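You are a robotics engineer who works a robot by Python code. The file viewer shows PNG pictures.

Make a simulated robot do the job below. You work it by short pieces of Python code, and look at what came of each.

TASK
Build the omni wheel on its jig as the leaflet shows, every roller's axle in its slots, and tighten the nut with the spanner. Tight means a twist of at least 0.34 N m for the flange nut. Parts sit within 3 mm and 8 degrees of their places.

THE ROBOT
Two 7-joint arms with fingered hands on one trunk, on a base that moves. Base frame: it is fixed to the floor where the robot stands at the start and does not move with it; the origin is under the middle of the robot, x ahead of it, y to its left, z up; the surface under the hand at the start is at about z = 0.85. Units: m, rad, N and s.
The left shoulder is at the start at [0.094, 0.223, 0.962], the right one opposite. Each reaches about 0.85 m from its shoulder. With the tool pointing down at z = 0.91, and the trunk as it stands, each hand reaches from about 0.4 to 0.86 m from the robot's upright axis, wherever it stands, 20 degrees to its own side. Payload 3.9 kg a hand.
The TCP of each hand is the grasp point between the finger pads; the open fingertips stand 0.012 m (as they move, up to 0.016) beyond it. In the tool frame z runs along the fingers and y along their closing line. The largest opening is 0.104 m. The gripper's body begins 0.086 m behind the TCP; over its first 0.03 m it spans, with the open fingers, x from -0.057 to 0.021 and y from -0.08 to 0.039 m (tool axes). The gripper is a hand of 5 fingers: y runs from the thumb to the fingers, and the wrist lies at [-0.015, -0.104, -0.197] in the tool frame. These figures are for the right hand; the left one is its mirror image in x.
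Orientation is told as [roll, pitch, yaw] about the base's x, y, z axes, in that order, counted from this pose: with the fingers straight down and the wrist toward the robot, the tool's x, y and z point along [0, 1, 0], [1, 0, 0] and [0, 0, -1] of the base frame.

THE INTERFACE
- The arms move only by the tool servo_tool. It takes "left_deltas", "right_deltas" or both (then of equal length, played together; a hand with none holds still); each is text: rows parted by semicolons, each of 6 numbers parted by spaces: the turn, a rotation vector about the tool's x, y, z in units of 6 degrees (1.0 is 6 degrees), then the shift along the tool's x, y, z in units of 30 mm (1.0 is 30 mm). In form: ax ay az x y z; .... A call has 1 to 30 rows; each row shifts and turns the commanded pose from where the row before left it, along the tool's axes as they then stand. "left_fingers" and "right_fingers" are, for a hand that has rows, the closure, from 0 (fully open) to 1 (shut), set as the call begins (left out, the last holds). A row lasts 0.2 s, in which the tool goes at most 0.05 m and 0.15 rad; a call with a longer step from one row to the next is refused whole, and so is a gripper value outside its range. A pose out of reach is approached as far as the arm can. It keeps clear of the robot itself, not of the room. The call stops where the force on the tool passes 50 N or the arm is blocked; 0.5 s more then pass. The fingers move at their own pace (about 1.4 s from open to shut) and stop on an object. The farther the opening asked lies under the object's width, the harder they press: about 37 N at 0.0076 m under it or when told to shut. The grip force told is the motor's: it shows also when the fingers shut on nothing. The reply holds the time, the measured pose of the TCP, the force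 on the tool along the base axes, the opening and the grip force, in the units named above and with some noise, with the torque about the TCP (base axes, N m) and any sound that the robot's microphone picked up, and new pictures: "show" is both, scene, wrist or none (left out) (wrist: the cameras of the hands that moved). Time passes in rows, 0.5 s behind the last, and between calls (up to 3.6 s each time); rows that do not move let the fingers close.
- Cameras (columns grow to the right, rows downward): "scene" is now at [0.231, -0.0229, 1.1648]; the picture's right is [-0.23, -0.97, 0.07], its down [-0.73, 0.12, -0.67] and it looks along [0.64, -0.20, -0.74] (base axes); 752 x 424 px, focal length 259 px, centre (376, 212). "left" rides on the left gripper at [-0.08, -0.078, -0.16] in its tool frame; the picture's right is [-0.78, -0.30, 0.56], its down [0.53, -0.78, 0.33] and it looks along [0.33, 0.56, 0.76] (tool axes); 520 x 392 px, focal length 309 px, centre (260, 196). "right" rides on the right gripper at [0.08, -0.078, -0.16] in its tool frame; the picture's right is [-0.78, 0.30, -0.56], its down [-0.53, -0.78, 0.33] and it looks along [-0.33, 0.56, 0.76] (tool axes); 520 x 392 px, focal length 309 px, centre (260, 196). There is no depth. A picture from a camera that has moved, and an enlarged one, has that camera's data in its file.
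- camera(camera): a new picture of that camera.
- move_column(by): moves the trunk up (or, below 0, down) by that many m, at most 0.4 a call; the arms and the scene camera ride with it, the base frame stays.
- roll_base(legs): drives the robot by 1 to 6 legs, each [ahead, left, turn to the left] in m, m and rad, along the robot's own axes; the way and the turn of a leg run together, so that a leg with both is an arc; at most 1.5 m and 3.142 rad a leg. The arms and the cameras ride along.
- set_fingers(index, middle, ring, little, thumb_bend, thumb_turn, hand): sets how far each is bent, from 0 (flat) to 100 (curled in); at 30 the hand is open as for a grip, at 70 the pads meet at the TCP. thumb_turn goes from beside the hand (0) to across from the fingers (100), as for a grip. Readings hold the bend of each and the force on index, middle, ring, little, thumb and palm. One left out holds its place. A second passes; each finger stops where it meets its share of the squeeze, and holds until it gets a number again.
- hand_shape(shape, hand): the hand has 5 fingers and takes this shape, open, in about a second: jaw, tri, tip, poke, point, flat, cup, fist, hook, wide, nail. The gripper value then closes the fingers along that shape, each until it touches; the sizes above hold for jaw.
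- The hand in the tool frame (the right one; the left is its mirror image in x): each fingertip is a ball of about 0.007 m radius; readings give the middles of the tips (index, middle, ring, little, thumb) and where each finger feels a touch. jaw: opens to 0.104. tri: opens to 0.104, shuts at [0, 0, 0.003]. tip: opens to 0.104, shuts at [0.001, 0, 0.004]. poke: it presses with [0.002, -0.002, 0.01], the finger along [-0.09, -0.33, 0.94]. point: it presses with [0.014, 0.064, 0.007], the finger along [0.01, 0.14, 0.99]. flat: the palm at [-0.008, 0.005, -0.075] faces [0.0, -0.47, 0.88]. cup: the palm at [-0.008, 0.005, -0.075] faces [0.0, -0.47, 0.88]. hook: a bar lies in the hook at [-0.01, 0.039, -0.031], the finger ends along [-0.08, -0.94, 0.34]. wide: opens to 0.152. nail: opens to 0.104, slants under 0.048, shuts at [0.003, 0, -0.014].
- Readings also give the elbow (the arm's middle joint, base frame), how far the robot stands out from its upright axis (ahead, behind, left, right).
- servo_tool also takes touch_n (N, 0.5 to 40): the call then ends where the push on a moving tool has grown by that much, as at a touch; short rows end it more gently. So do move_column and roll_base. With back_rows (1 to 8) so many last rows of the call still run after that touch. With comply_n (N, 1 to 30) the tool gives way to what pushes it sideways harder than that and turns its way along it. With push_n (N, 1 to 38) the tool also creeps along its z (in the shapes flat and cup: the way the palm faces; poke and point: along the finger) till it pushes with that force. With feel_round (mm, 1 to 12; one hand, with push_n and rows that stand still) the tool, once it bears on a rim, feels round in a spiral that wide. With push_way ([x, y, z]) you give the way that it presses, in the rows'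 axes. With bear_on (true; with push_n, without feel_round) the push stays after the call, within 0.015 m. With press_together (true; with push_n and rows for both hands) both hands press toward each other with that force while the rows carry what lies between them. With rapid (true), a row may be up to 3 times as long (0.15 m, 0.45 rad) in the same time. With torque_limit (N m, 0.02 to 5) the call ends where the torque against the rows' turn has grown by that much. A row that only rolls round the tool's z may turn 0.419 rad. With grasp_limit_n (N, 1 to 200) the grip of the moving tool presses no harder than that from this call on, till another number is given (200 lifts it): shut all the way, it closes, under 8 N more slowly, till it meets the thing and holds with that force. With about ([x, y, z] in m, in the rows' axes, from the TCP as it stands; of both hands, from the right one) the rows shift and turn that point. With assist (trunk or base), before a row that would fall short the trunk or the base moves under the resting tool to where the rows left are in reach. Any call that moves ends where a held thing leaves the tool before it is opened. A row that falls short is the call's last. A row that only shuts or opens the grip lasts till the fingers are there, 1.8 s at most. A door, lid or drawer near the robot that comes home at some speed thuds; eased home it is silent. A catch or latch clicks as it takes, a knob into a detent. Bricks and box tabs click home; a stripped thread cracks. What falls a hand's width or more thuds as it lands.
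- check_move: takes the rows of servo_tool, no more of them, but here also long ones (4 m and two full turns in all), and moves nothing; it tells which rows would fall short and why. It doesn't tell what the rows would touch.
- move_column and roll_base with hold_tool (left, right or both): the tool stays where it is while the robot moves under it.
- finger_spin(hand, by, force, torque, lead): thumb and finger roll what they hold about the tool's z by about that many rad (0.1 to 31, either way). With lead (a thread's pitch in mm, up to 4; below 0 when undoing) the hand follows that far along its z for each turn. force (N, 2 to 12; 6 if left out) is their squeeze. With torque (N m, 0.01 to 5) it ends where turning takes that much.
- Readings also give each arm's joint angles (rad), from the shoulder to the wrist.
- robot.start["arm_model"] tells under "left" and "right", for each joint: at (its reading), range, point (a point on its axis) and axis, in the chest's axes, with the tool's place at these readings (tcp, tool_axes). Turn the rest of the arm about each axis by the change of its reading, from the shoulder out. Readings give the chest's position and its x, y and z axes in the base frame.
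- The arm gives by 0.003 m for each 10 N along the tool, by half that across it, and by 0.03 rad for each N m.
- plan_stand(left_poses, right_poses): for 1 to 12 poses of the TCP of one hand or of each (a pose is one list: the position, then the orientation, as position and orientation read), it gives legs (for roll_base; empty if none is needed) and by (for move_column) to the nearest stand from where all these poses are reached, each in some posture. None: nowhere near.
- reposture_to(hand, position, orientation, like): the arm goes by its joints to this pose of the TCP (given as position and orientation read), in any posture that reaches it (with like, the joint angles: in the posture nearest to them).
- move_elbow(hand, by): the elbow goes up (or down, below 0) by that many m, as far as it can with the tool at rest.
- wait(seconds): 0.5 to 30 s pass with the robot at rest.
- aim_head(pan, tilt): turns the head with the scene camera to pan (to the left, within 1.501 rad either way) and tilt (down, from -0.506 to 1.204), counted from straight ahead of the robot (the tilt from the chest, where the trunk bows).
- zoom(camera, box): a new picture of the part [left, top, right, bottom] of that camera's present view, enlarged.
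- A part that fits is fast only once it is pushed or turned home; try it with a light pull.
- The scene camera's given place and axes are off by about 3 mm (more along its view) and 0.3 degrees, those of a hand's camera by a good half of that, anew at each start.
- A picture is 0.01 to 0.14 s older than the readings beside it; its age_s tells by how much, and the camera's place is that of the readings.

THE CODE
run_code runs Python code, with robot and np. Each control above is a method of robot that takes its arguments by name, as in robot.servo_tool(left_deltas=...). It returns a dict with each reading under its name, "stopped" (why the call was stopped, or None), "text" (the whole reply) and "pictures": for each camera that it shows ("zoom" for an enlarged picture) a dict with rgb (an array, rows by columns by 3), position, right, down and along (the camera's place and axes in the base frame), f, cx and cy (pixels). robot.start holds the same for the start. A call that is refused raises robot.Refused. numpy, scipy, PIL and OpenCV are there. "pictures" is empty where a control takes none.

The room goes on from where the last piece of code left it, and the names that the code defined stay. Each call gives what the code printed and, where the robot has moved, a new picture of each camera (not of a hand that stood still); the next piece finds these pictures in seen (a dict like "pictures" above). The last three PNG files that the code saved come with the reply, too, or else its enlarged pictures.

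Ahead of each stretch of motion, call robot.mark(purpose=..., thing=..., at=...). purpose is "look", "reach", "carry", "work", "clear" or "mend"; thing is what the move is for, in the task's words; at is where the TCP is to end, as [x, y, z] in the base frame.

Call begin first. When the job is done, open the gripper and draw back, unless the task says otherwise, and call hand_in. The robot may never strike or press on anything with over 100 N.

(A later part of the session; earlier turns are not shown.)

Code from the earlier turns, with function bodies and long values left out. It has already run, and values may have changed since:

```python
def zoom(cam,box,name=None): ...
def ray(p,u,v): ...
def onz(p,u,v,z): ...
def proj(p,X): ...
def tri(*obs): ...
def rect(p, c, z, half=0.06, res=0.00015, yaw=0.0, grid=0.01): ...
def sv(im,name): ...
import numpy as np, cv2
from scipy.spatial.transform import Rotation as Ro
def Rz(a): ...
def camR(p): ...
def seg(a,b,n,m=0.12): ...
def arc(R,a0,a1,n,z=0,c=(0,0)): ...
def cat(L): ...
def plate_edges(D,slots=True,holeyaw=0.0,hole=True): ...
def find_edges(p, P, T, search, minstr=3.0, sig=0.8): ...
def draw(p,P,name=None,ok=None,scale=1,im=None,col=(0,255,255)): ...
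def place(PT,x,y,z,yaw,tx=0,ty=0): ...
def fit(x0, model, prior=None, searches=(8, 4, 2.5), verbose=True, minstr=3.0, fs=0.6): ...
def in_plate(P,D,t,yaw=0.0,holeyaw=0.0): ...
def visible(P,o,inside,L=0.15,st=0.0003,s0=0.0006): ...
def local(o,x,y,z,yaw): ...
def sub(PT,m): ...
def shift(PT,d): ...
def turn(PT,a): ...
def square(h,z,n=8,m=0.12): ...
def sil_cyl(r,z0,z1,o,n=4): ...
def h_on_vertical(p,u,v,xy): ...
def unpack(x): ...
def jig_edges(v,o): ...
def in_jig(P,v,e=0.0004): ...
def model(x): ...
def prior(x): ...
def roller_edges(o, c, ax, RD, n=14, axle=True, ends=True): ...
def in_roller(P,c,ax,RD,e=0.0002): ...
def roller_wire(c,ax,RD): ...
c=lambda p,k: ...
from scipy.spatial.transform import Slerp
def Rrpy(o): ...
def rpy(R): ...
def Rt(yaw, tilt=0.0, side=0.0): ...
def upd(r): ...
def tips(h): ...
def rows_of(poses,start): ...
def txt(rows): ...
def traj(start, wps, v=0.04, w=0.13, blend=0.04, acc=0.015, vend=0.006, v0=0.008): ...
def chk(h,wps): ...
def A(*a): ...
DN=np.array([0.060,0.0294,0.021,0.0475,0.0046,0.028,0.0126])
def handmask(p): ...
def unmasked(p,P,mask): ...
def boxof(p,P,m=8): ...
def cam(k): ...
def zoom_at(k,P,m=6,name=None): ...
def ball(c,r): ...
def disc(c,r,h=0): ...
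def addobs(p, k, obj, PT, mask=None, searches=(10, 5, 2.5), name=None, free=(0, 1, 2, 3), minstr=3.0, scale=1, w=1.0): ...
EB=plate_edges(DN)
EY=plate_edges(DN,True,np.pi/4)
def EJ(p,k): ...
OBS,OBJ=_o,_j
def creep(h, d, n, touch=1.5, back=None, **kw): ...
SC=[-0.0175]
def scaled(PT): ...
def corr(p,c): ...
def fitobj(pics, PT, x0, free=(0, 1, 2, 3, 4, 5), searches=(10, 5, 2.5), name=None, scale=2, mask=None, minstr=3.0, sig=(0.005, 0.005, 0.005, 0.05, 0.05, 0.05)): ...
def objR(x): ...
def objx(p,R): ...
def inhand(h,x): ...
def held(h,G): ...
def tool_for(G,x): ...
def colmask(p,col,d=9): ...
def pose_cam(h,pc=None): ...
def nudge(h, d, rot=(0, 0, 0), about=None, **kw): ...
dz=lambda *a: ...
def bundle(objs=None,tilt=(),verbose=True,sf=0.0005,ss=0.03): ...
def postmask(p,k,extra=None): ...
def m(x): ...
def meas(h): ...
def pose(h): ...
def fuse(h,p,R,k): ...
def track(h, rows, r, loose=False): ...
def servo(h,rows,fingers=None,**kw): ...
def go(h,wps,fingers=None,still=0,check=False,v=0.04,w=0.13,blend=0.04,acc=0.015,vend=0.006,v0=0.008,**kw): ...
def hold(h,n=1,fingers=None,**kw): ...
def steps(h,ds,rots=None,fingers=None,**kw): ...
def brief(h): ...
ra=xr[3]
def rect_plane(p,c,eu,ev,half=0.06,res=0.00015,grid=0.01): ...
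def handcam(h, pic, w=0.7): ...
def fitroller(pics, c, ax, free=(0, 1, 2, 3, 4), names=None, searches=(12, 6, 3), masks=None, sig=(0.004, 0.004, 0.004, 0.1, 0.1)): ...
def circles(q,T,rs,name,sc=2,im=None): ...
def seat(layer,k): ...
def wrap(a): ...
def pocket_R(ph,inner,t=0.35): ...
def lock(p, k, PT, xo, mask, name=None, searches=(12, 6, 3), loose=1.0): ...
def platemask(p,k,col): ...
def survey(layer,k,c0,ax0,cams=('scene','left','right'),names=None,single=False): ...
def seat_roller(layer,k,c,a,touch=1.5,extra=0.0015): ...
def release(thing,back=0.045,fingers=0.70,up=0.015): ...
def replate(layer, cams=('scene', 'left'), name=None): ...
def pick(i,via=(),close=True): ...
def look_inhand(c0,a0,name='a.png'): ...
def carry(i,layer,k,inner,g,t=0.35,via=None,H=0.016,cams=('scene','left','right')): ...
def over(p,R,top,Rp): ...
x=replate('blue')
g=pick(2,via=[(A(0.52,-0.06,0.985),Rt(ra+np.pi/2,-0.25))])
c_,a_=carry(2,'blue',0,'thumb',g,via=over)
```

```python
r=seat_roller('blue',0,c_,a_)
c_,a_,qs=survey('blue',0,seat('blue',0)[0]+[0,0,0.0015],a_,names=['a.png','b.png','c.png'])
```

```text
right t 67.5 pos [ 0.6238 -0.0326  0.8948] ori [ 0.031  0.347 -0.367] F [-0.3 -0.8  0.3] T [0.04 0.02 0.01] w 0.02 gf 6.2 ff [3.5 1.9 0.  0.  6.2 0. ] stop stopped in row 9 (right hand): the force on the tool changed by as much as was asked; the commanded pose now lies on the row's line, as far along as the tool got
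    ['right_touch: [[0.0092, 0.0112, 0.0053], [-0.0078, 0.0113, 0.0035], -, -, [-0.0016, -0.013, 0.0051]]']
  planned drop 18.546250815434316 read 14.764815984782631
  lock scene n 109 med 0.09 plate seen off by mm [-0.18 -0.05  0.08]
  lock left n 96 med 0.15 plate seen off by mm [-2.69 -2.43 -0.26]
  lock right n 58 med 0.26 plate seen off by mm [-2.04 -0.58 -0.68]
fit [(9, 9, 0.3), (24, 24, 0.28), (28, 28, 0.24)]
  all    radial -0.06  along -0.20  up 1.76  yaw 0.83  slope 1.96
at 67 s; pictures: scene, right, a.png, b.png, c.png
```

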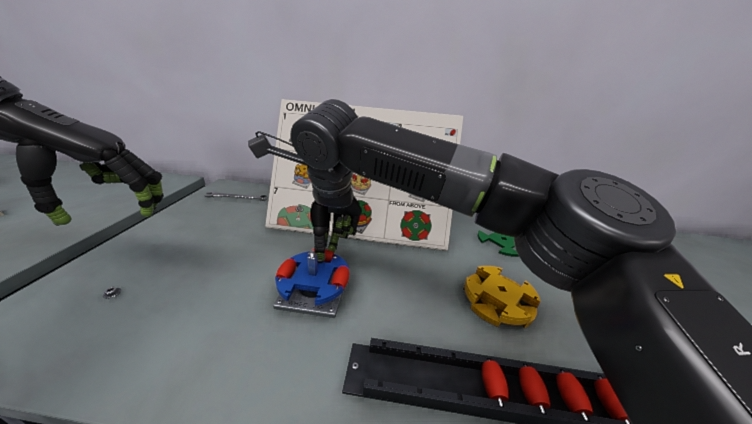

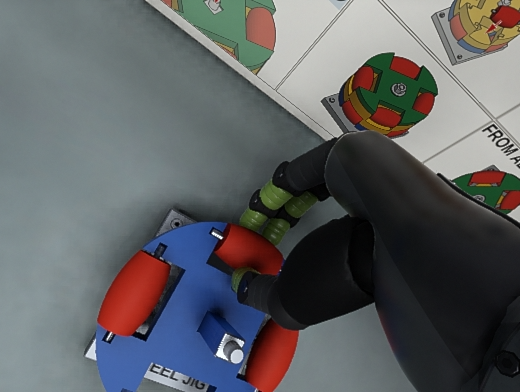

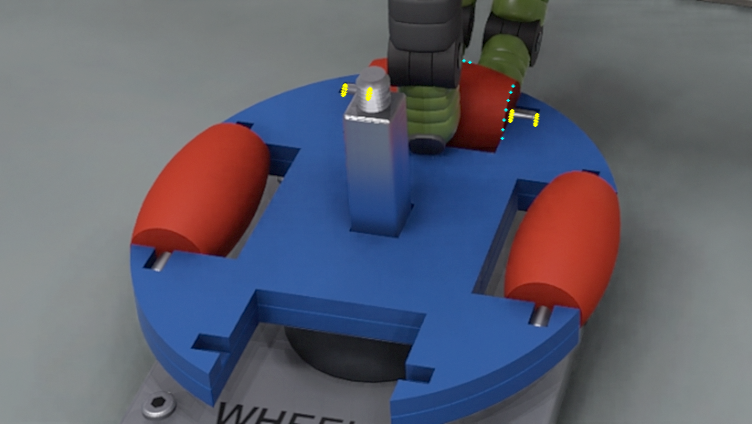

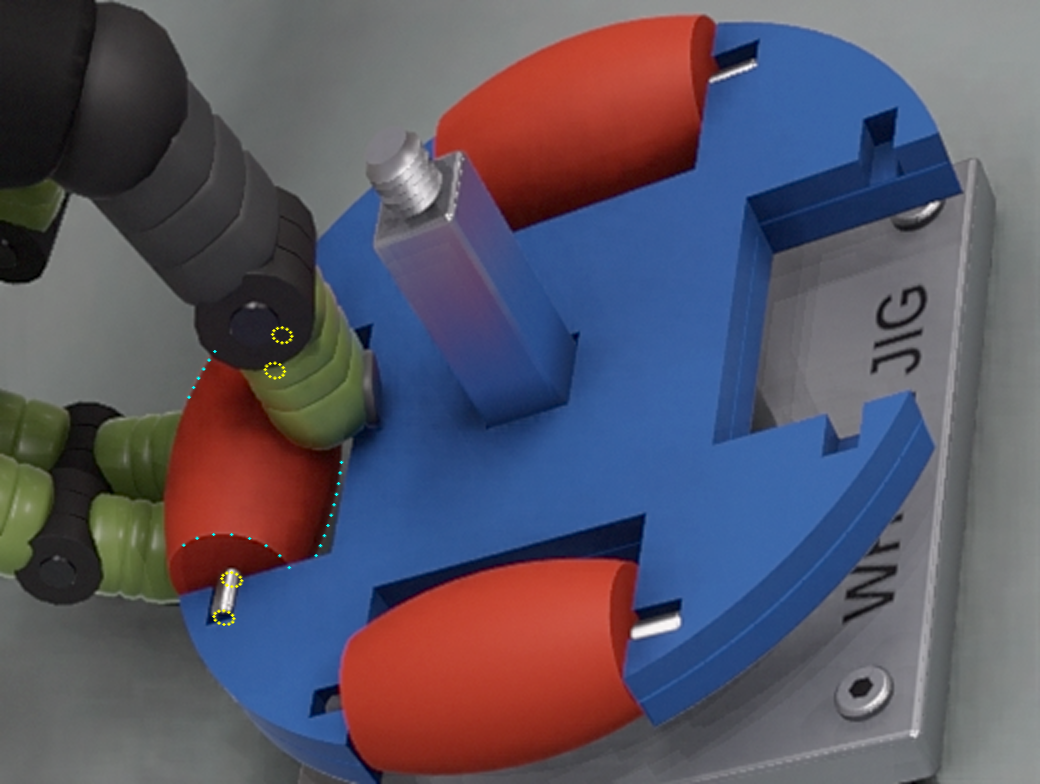

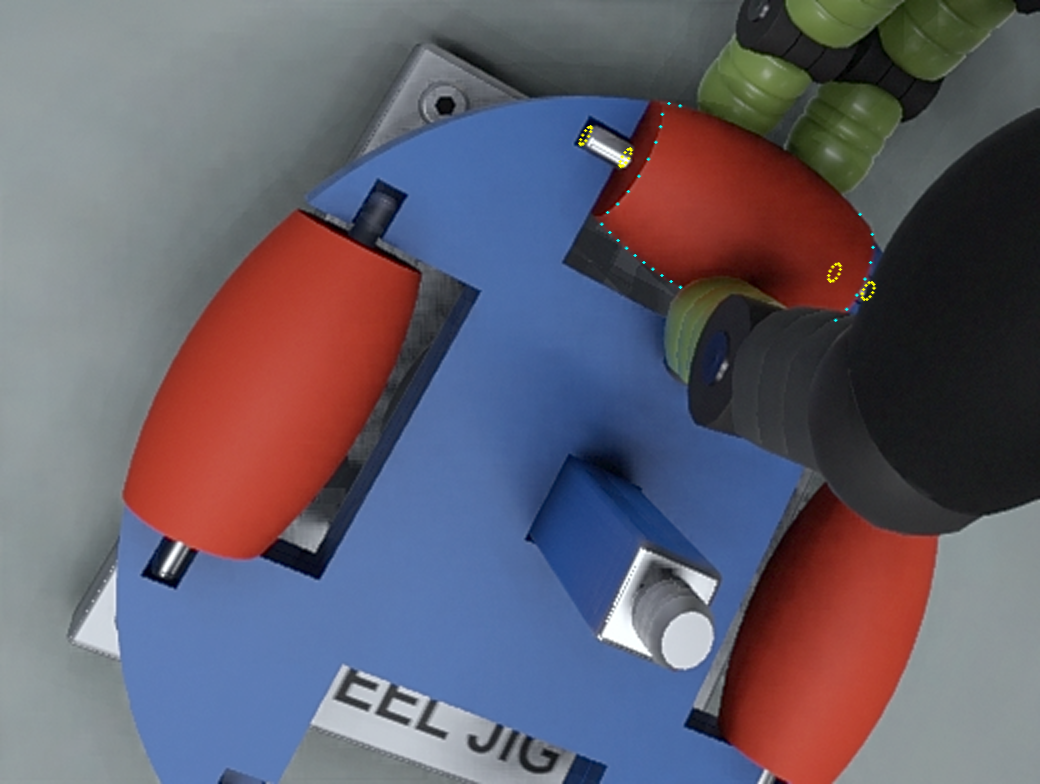

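```python
r=release('roller 3',up=0.035)
x=replate('blue');OBJ['blue'][:2]=x[:2]
c_,a_,qs=survey('blue',0,seat('blue',0)[0],a_,cams=('scene','left'),names=['b.png','c.png'])
assert abs(c_[2]-seat('blue',0)[0][2])<0.0008
p,R=pose('right')
g=pick(3,via=[(A(0.50,-0.12,0.985),Rt(ra+np.pi/2*0.55,-0.25))])
```

```text
right t 70.5 pos [ 0.6381 -0.0401  0.9715] ori [ 0.031  0.345 -0.367] F [-0.1 -0.7 -0.2] T [-0.01  0.    0.02] w 0.0317 gf 0.0 ff [0.  0.1 0.  0.  0.  0. ] stop None
fit [(117, 117, 0.1)]
  plate moved mm [-0.1  -0.06] deg -0.00
  lock scene n 114 med 0.08 plate seen off by mm [-0.01  0.03  0.02]
  lock left n 105 med 0.18 plate seen off by mm [-2.61 -2.34 -0.26]
fit [(23, 23, 0.09), (50, 50, 0.25)]
  all    radial -0.42  along 0.13  up -0.06  yaw -0.17  slope -0.27
right t 75.1 pos [ 0.3743 -0.2213  0.8787] ori [0.003 0.151 1.212] F [ 0.   0.4 -0.2] T [-0.03 -0.02  0.04] w 0.0317 gf 0.1 ff [0.  0.  0.1 0.  0.  0.1] stop None
    rows 18 read off mm [-1.3  1.3  2.4] deg [ 0.01  0.18 -0.25]
right t 76.4 pos [ 0.3744 -0.2212  0.8791] ori [0.003 0.151 1.211] F [0.3 0.6 1.1] T [ 0.03  0.03 -0.02] w 0.0181 gf 6.1 ff [4.  1.9 0.  0.1 5.1 0. ] stop None
    ['right_touch: [[0.0083, 0.0102, 0.0054], [-0.0067, 0.0116, 0.0054], -, -, [-0.0002, -0.0122, 0.0047]]']
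fit [(34, 34, 0.13)]
  in tool (hand cam) [-0.85 -0.74  6.5 ] [-1.      0.0047 -0.0045]
at 76 s; pictures: scene, right, b.png, c.png, a.png
```

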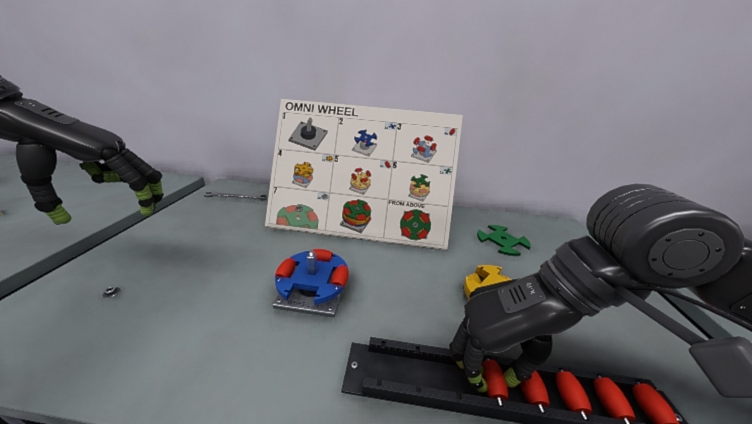

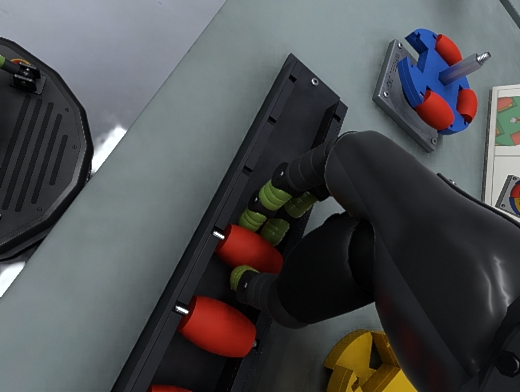

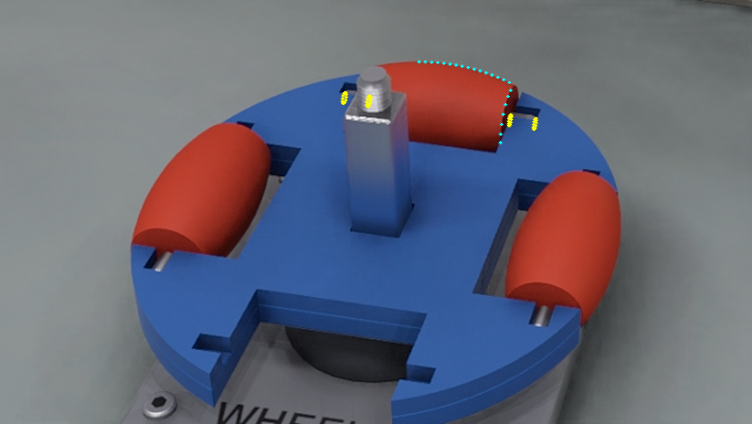

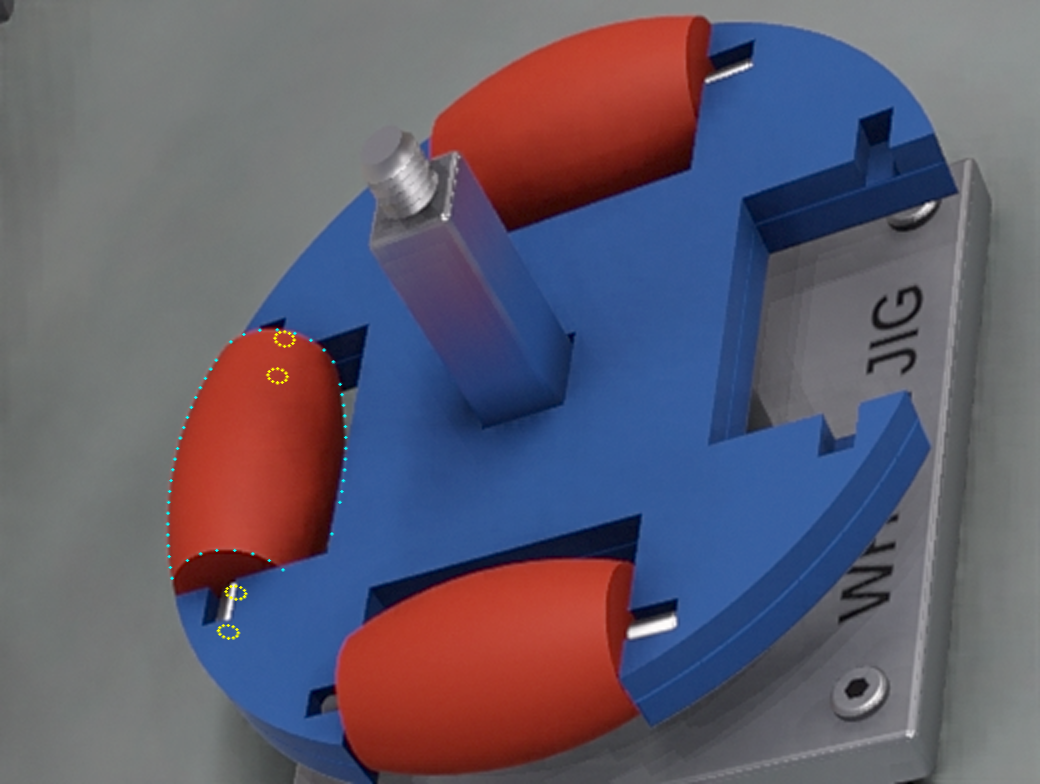

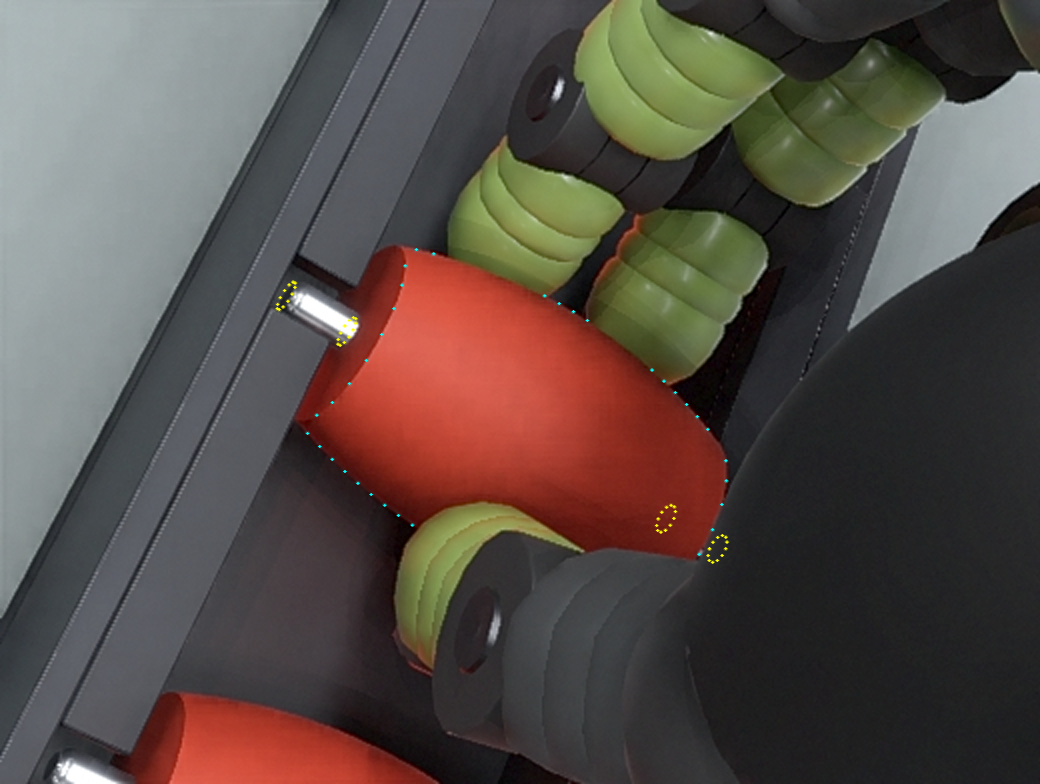

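```python
import inspect
_fr=fitroller
def fitroller(pics,c,ax,**kw):
    kw.setdefault('sig',(0.004,0.004,0.004,0.03,0.006));return _fr(pics,c,ax,**kw)
def over2(p,R,top,Rp):
    m=Slerp([0,1],Ro.from_matrix([R,Rp]))(0.5).as_matrix();q=(p+top)/2;q[2]=0.965;return [(q,m)]
c_,a_=carry(3,'blue',2,'fingers',g,via=over2,cams=('left','right'))
```

```text
right t 81.5 pos [0.5367 0.0014 0.9115] ori [ 0.002 -0.347 -0.378] F [ 0.1 -0.3  1.1] T [-0.05 -0.01  0.  ] w 0.0172 gf 5.9 ff [3.1 2.  0.  0.  5.2 0. ] stop None
    ['right_touch: [[0.0076, 0.0114, 0.0048], [-0.0069, 0.0104, 0.0044], -, -, [0.0, -0.0129, 0.0055]]']
    rows 20 read off mm [ 1.5 -1.6  0.3] deg [-0.28  0.29  0.2 ]
  lock left n 69 med 0.20 plate seen off by mm [-2.74 -2.14 -0.35]
  lock right n 61 med 0.11 plate seen off by mm [-2.08 -0.82  0.5 ]
fit [(37, 37, 0.24)]
  left   radial -2.54  along -1.56  up 16.12  yaw -0.89  slope -0.04
fit [(29, 29, 0.27)]
  right  radial -1.52  along -1.52  up 16.50  yaw -0.37  slope -0.18
fit [(37, 37, 0.36), (29, 29, 0.36)]
  all    radial -2.91  along -0.72  up 15.24  yaw -0.77  slope 0.31
  in tool [0.12 0.87 8.74] [-0.9999  0.0122 -0.0087]
at 82 s; pictures: scene, right, a.png, b.png
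```

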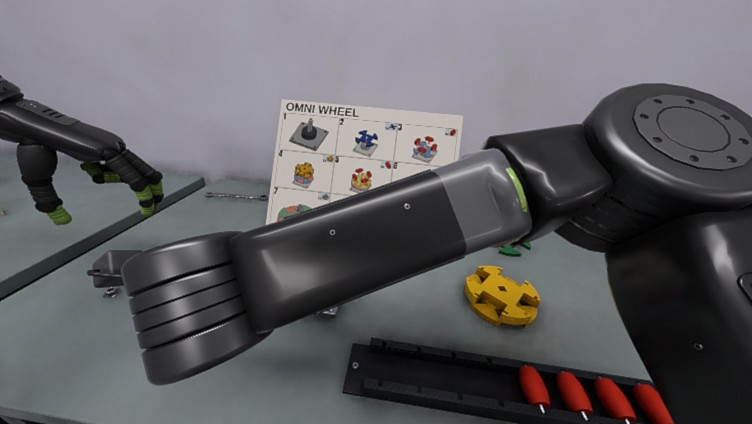

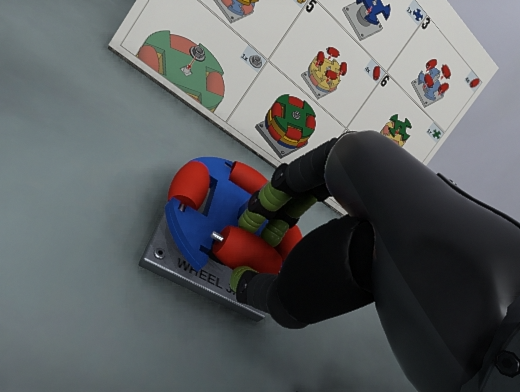

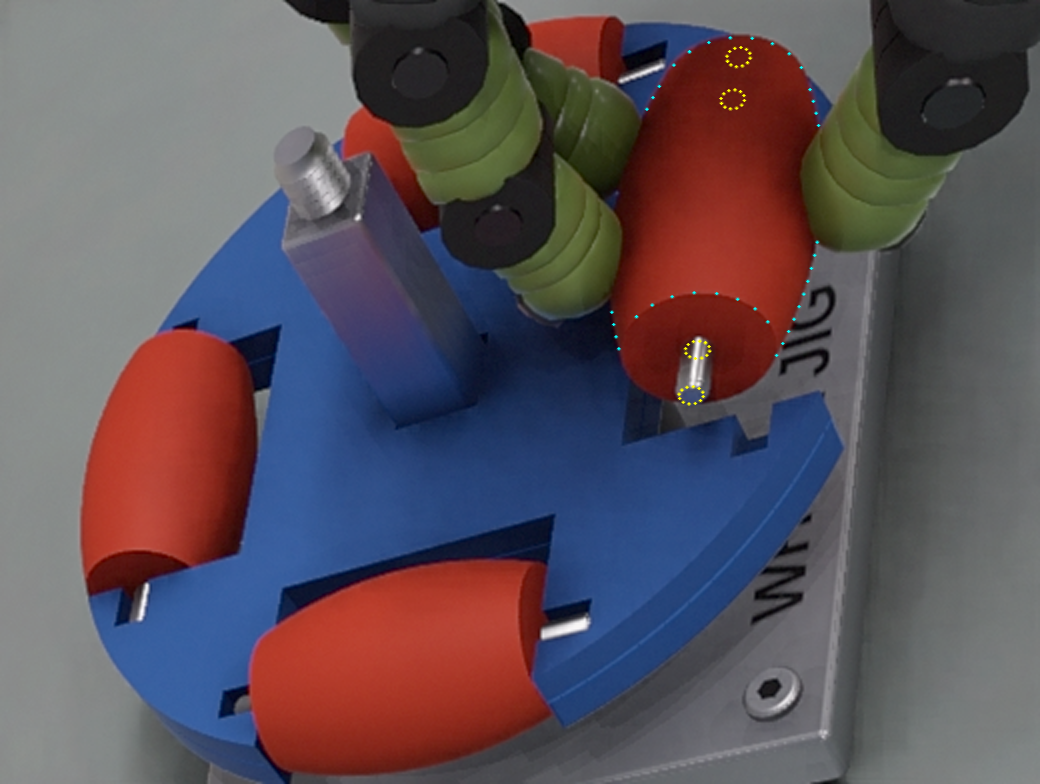

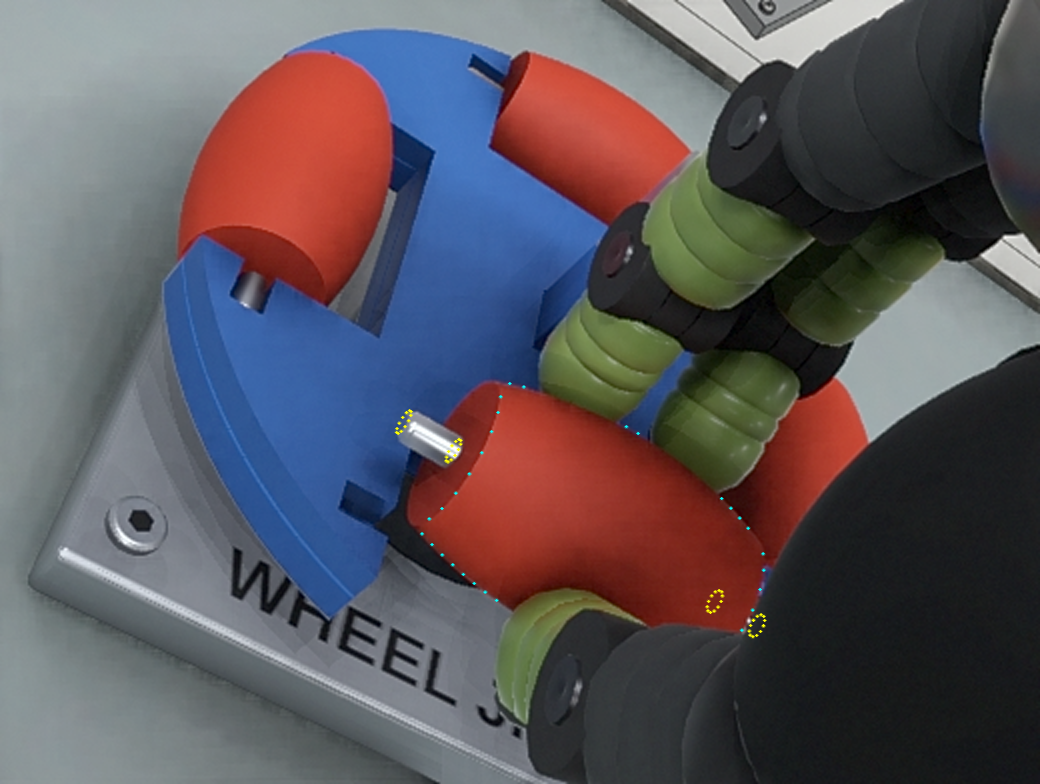

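```python
s,rad,ph=seat('blue',2);tan=A(-rad[1],rad[0],0)
c_=s+rad*(-0.0025)+tan*(-0.0011)+[0,0,0.0158];a_=Rz(np.radians(-0.7))@tan
r=seat_roller('blue',2,c_,a_)
c_,a_,qs=survey('blue',2,seat('blue',2)[0]+[0,0,0.001],tan,cams=('left','right'),names=['a.png','b.png'],single=True)
```

```text
right t 83.9 pos [0.5317 0.0021 0.8975] ori [ 0.012 -0.347 -0.374] F [0.2 0.  0.9] T [-0.01 -0.04  0.  ] w 0.0169 gf 5.4 ff [4.1 2.1 0.1 0.  4.8 0. ] stop stopped in row 9 (right hand): the force on the tool changed by as much as was asked; the commanded pose now lies on the row's line, as far along as the tool got
    ['right_touch: [[0.0088, 0.0119, 0.0074], [-0.0072, 0.0111, 0.0054], -, -, [-0.0004, -0.0128, 0.0048]]']
  planned drop 17.300000000000036 read 13.754530183583302
  lock left n 77 med 0.27 plate seen off by mm [-2.59 -2.51 -0.55]
  lock right n 66 med 0.12 plate seen off by mm [-3.13 -1.74  0.87]
fit [(38, 38, 0.18)]
  left   radial 0.28  along -0.53  up 1.09  yaw -0.38  slope 0.31
fit [(29, 29, 0.31)]
  right  radial 1.57  along -1.44  up 2.27  yaw 0.15  slope -0.07
fit [(38, 38, 0.21), (29, 29, 0.25)]
  all    radial 0.35  along -0.74  up 1.26  yaw -0.38  slope 0.27
at 84 s; pictures: scene, right, a.png, b.png
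```

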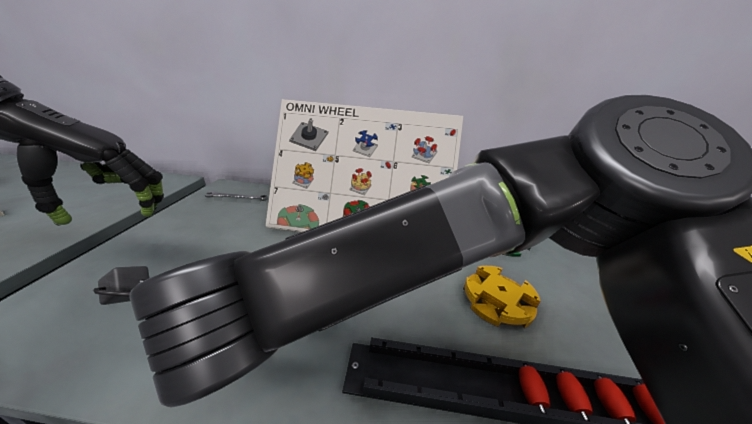

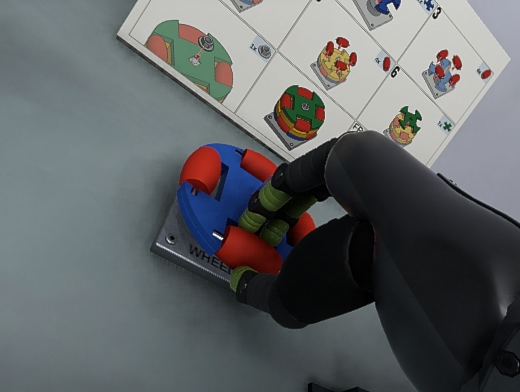

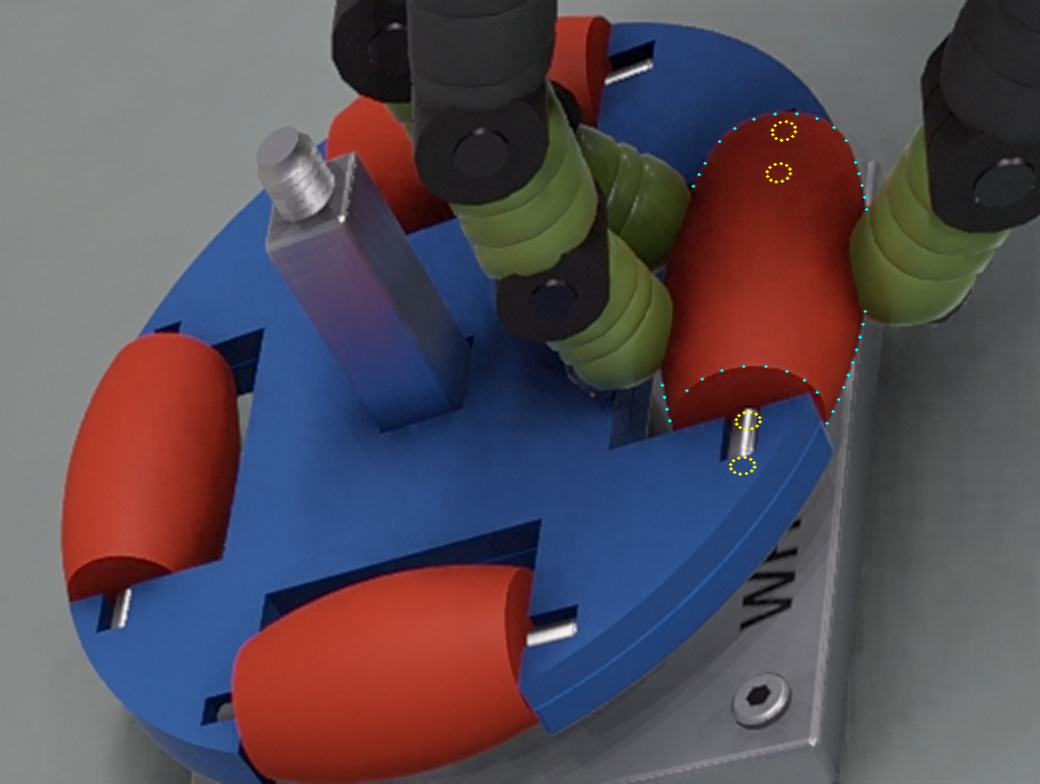

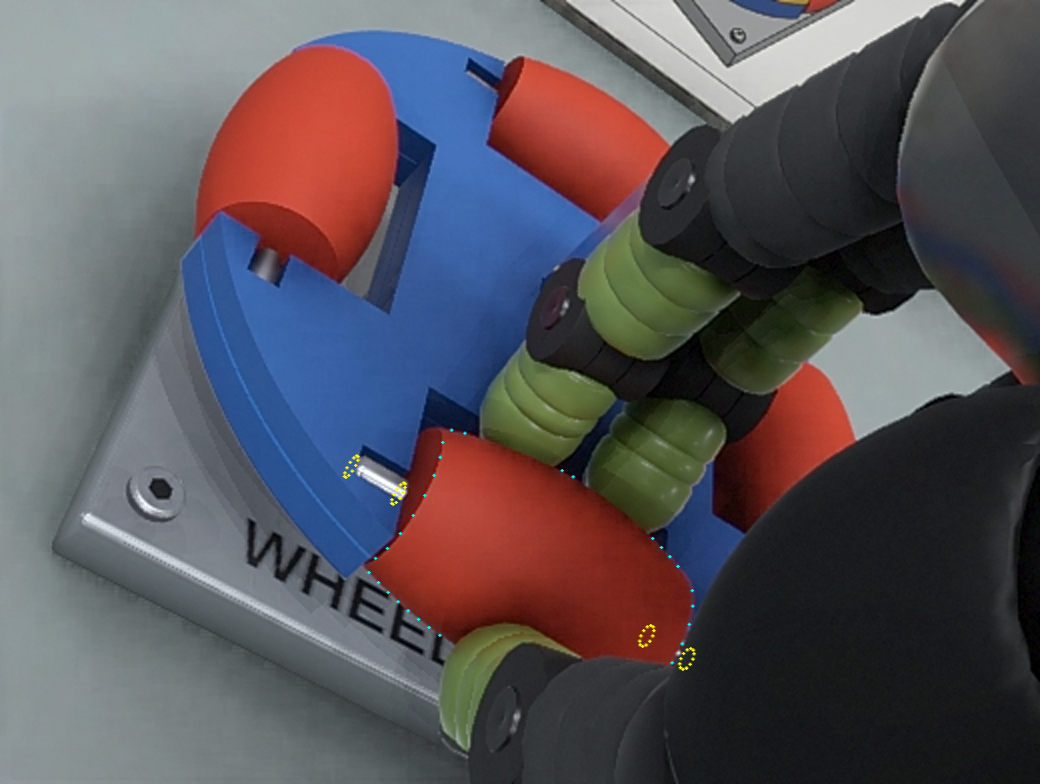

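```python
r=release('roller 4',up=0.035)
c_,a_,qs=survey('blue',2,seat('blue',2)[0],a_,cams=('left','right'),names=['b.png','c.png'])
assert abs(c_[2]-seat('blue',2)[0][2])<0.0012
Y=OBJ['yel0'];Ry=Rt(Y[3]);e=A(Y[0],Y[1],0.8735)+Ry[:,1]*0.001
robot.mark(purpose='reach',thing='yellow plate',at=e.tolist())
r=go('right',[(e+[0,0.01,0.10],Ry),(e+[0,0,0.05],Ry),(e,Ry)],fingers=0.27,vend=0.003,acc=0.011,blend=0.04,v0=0.012)
pr=zoom_at('right',disc(Y[:3],0.062));xy_=fitobj([(handcam('right',pr),'right')],scaled(EY),Y,free=(0,1,2,3),name='a.png');print(xy_,inhand('right',xy_)[0])
```

```text
right t 86.8 pos [0.5179 0.0073 0.9734] ori [ 0.01  -0.344 -0.374] F [ 0.3  0.3 -0.5] T [ 0.    0.   -0.01] w 0.0317 gf 0.1 ff [0. 0. 0. 0. 0. 0.] stop None
  lock left n 92 med 0.21 plate seen off by mm [-2.7  -2.47 -0.24]
  lock right n 100 med 0.13 plate seen off by mm [-2.59 -1.29  0.08]
fit [(60, 60, 0.16), (60, 60, 0.18)]
  all    radial 0.07  along -0.54  up 0.05  yaw 0.17  slope 0.37
right t 90.7 pos [ 0.5061 -0.329   0.8748] ori [-0.005 -0.002  0.541] F [ 0.1  0.4 -0.4] T [ 0.    0.   -0.01] w 0.0763 gf 0.1 ff [0.  0.1 0.  0.  0.1 0. ] stop None
    rows 15 read off mm [ 1.7 -0.4  1.3] deg [-0.19 -0.25 -0.24]
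fit [(139, 139, 0.11)]
[ 0.5029 -0.3291  0.8779  0.5469 -0.     -0.    ] [ 0.0007 -0.002  -0.004 ]
at 91 s; pictures: scene, right, b.png, c.png, a.png
```

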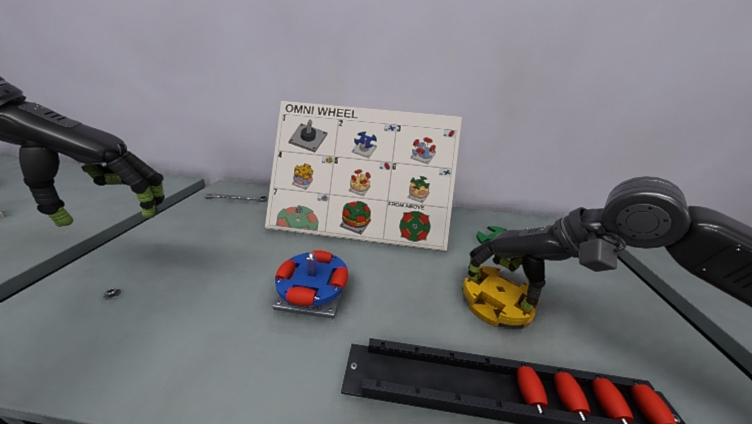

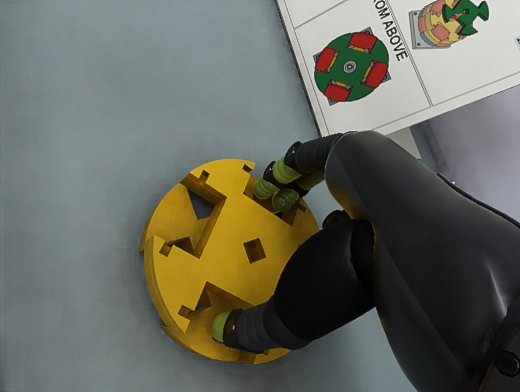

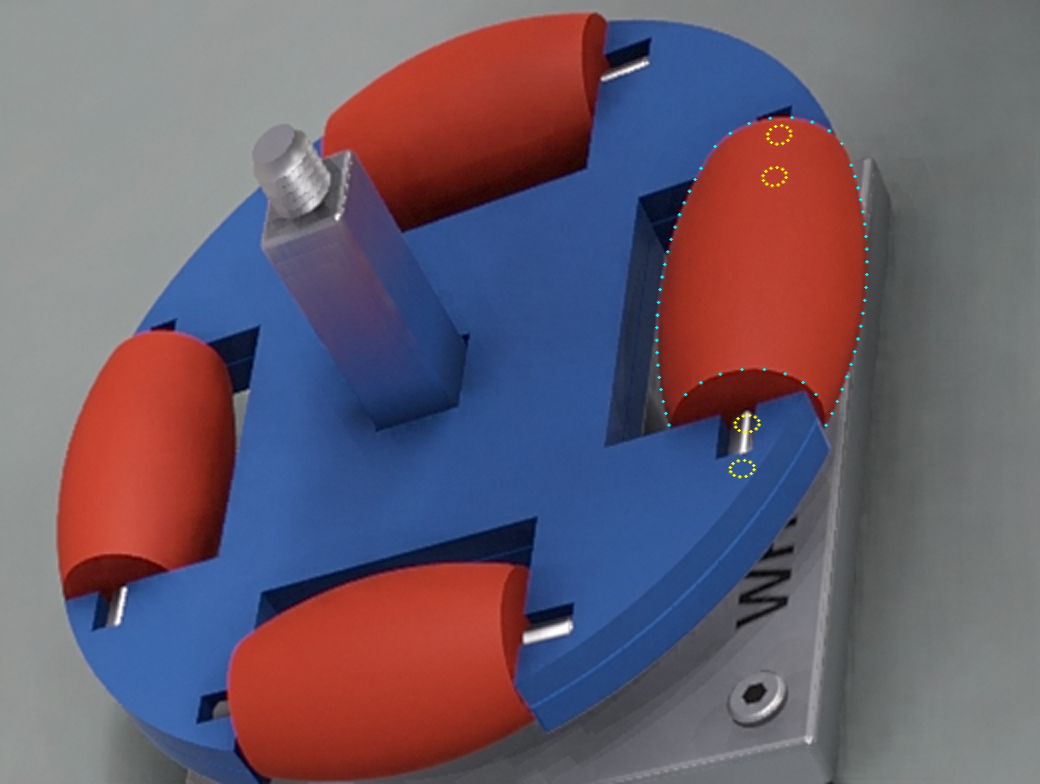

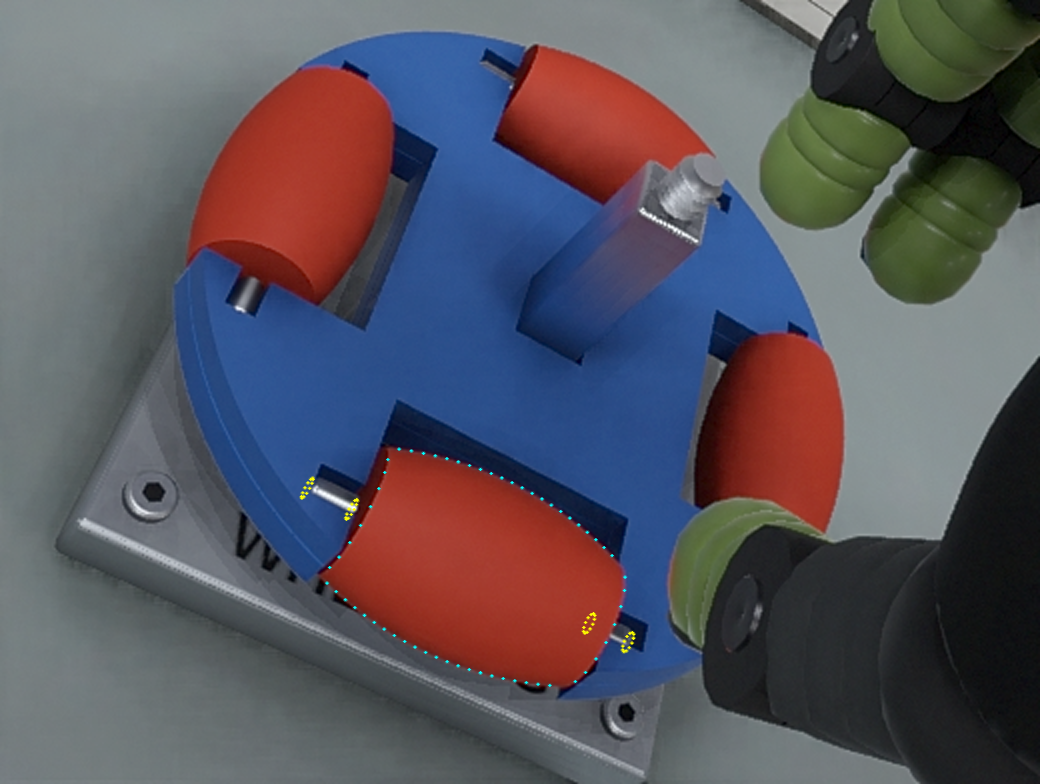

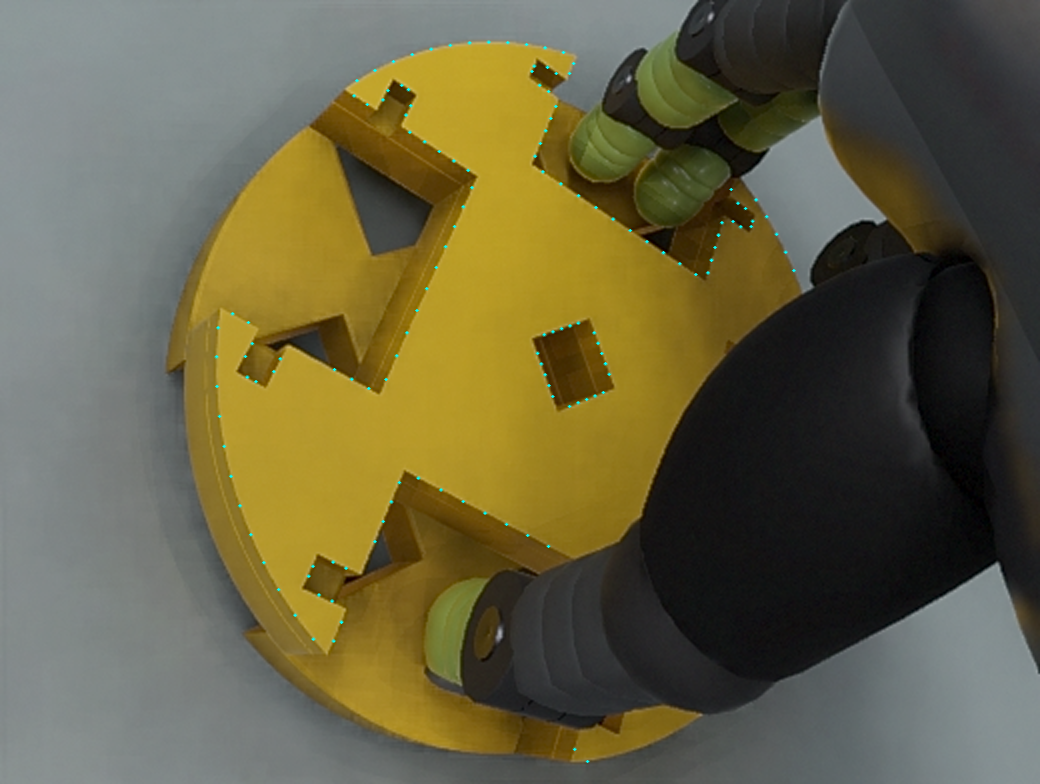

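```python
x=replate('blue');OBJ['blue'][:2]=x[:2]
p,R=pose('right')
r=steps('right',[-R[:,1]*0.001+A(0,0,-0.0005),(0,0,0),(0,0,0)],fingers=1.0,grasp_limit_n=18)
pr=zoom_at('right',disc(Y[:3],0.062));xy_=fitobj([(handcam('right',pr),'right')],scaled(EY),xy_,free=(0,1,2,3));G=inhand('right',xy_);print(xy_,G[0])
B=OBJ['blue'];tgt=A(B[0],B[1],0.9705,B[3]+np.pi/4,0,0);pt,Rg=tool_for(G,tgt)
robot.mark(purpose='carry',thing='yellow plate',at=[float(B[0]),float(B[1]),0.915])
p,R=pose('right')
r=go('right',[(p+[0,0,0.07],R),(pt+[-0.02,-0.08,0.025],Rg),(pt+[0,0,0.016],Rg),(pt,Rg)],v=0.035,vend=0.003,v0=0.005,acc=0.009)
```

```text
fit [(109, 109, 0.09)]
  plate moved mm [0.07 0.04] deg 0.03
right t 91.8 pos [ 0.5052 -0.3299  0.8756] ori [-0.005 -0.002  0.541] F [0.7 1.4 0.3] T [ 0.03 -0.02 -0.02] w 0.0559 gf 6.6 ff [0.3 1.8 0.1 0.  1.2 0. ] stop None
    ['right_touch: [-, [-0.008, 0.0278, 0.006], -, -, [0.0, -0.0312, 0.0033]]']
fit [(130, 130, 0.11)]
[ 0.5024 -0.3299  0.8781  0.5479 -0.     -0.    ] [ 0.0005 -0.0019 -0.0041]
right t 96.2 pos [ 0.5815 -0.0132  0.9667] ori [-0.006 -0.002  0.429] F [-0.3  0.  -2.1] T [ 0.01 -0.03 -0.01] w 0.0492 gf 18.4 ff [ 8.9  8.5  0.   0.  17.4  0.1] stop None
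    ['right_touch: [[0.009, 0.028, 0.0038], [-0.009, 0.0269, 0.0038], -, -, [-0.0004, -0.0312, 0.0037]]']
    rows 16 read off mm [-0.8  1.2  0.3] deg [-0.16 -0.14  0.35]
at 96 s; pictures: scene, right, 226_zoom.png, 229_zoom.png
```

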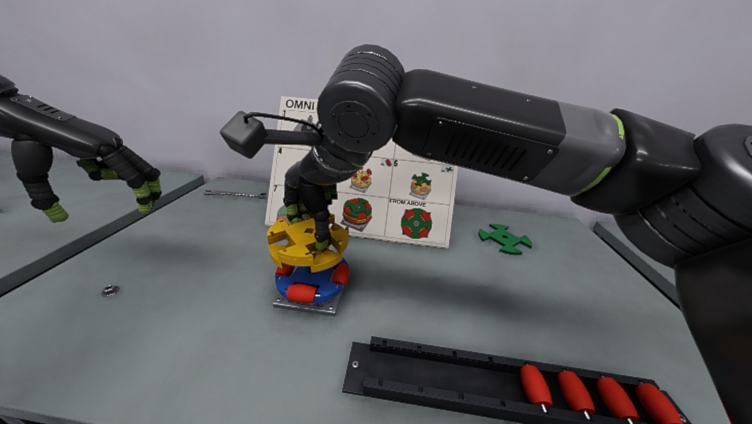

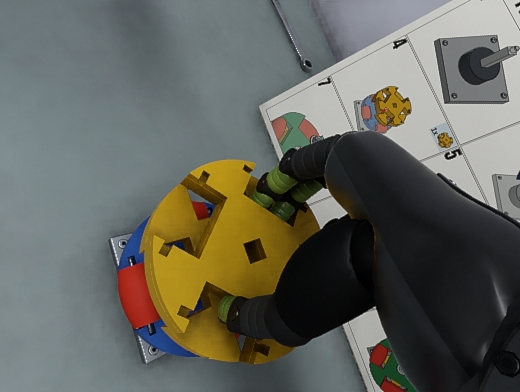

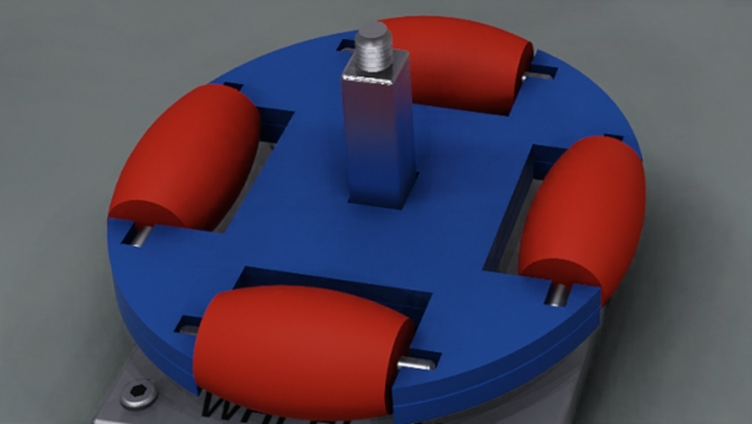

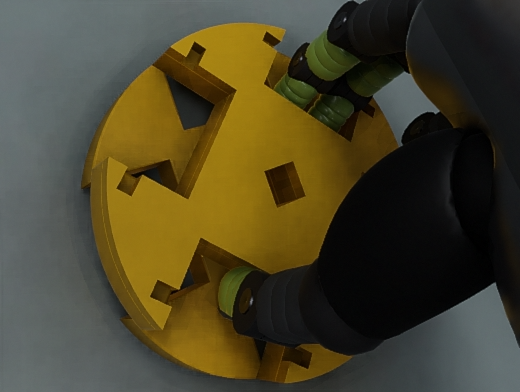

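```python
def yel_edges(o,x):
    # top outline and the visible lower edges
    D=DN*(1+SC[0]);top=scaled(EY);lo=turn(plate_edges(D,False,hole=False),np.pi/4);yt=0.0286;y2=0.0118
    ins=lambda P:in_plate(P,D,yt-y2)|in_plate(P+[0,0,yt-y2+1e-4],D,y2,np.pi/4)
    L=cat([shift(lo,[0,0,-yt]),shift(lo,[0,0,y2-yt])]);return cat([top,sub(L,visible(L[0],local(o,*x[:4]),ins))])
def survey_plate(base,col,x0,edges,cams=('scene','left','right'),names=('a.png','b.png','c.png'),yawoff=np.pi/4,basecol=None):
    PT=scaled({'blue':EB,'yel':EY}[base]);qs=[];E=[];ms=[]
    for kk in cams:
        P=np.vstack([disc(OBJ[base][:3],0.06),disc(x0[:3],0.06)]);p=zoom_at(kk,P,3)
        m=handmask(p)|colmask(p,'red',11)|colmask(p,col,11)|~colmask(p,base,15)
        q=lock(p,kk,PT,OBJ[base],m);qs.append((q,'raw'));E.append(edges(q['position'],x0));ms.append(handmask(p)|~colmask(p,col,25))
    B=OBJ[base]
    def rep(t,x): print('  %-6s dx %.2f dy %.2f  z %.4f  yaw %.2f  tilt %.2f %.2f'%(t,(x[0]-B[0])*1000,(x[1]-B[1])*1000,x[2],np.degrees(x[3]-B[3]-yawoff),*np.degrees(x[4:])))
    for i,kk in enumerate(cams): rep(kk,fitobj([qs[i]],[E[i]],x0,mask=[ms[i]],searches=(12,6,3)))
    x=fitobj(qs,E,x0,mask=ms,searches=(12,6,3),name=list(names[:len(cams)]));rep('all',x);return x
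xy_=survey_plate('blue','yel',held('right',G),yel_edges)
```

```text
lock scene n 75 med 0.12 plate seen off by mm [ 0.18 -0.03 -0.21]
  lock left n 83 med 0.24 plate seen off by mm [-2.72 -2.28 -0.07]
  lock right n 27 med 0.52 plate seen off by mm [-1.79 -0.18 -0.6 ]
fit [(237, 240, 0.17)]
  scene  dx -0.20 dy 1.99  z 0.9711  yaw -0.11  tilt -0.99 -0.86
fit [(141, 141, 0.23)]
  left   dx -0.15 dy 1.55  z 0.9706  yaw -0.08  tilt -1.13 -0.98
fit [(214, 218, 0.17)]
  right  dx 1.48 dy 1.02  z 0.9706  yaw -0.21  tilt -0.81 -0.91
fit [(237, 240, 0.24), (141, 141, 0.42), (139, 218, 1.83)]
  all    dx -0.15 dy 2.00  z 0.9710  yaw -0.10  tilt -1.07 -0.82
at 96 s; pictures: a.png, b.png, c.png
```

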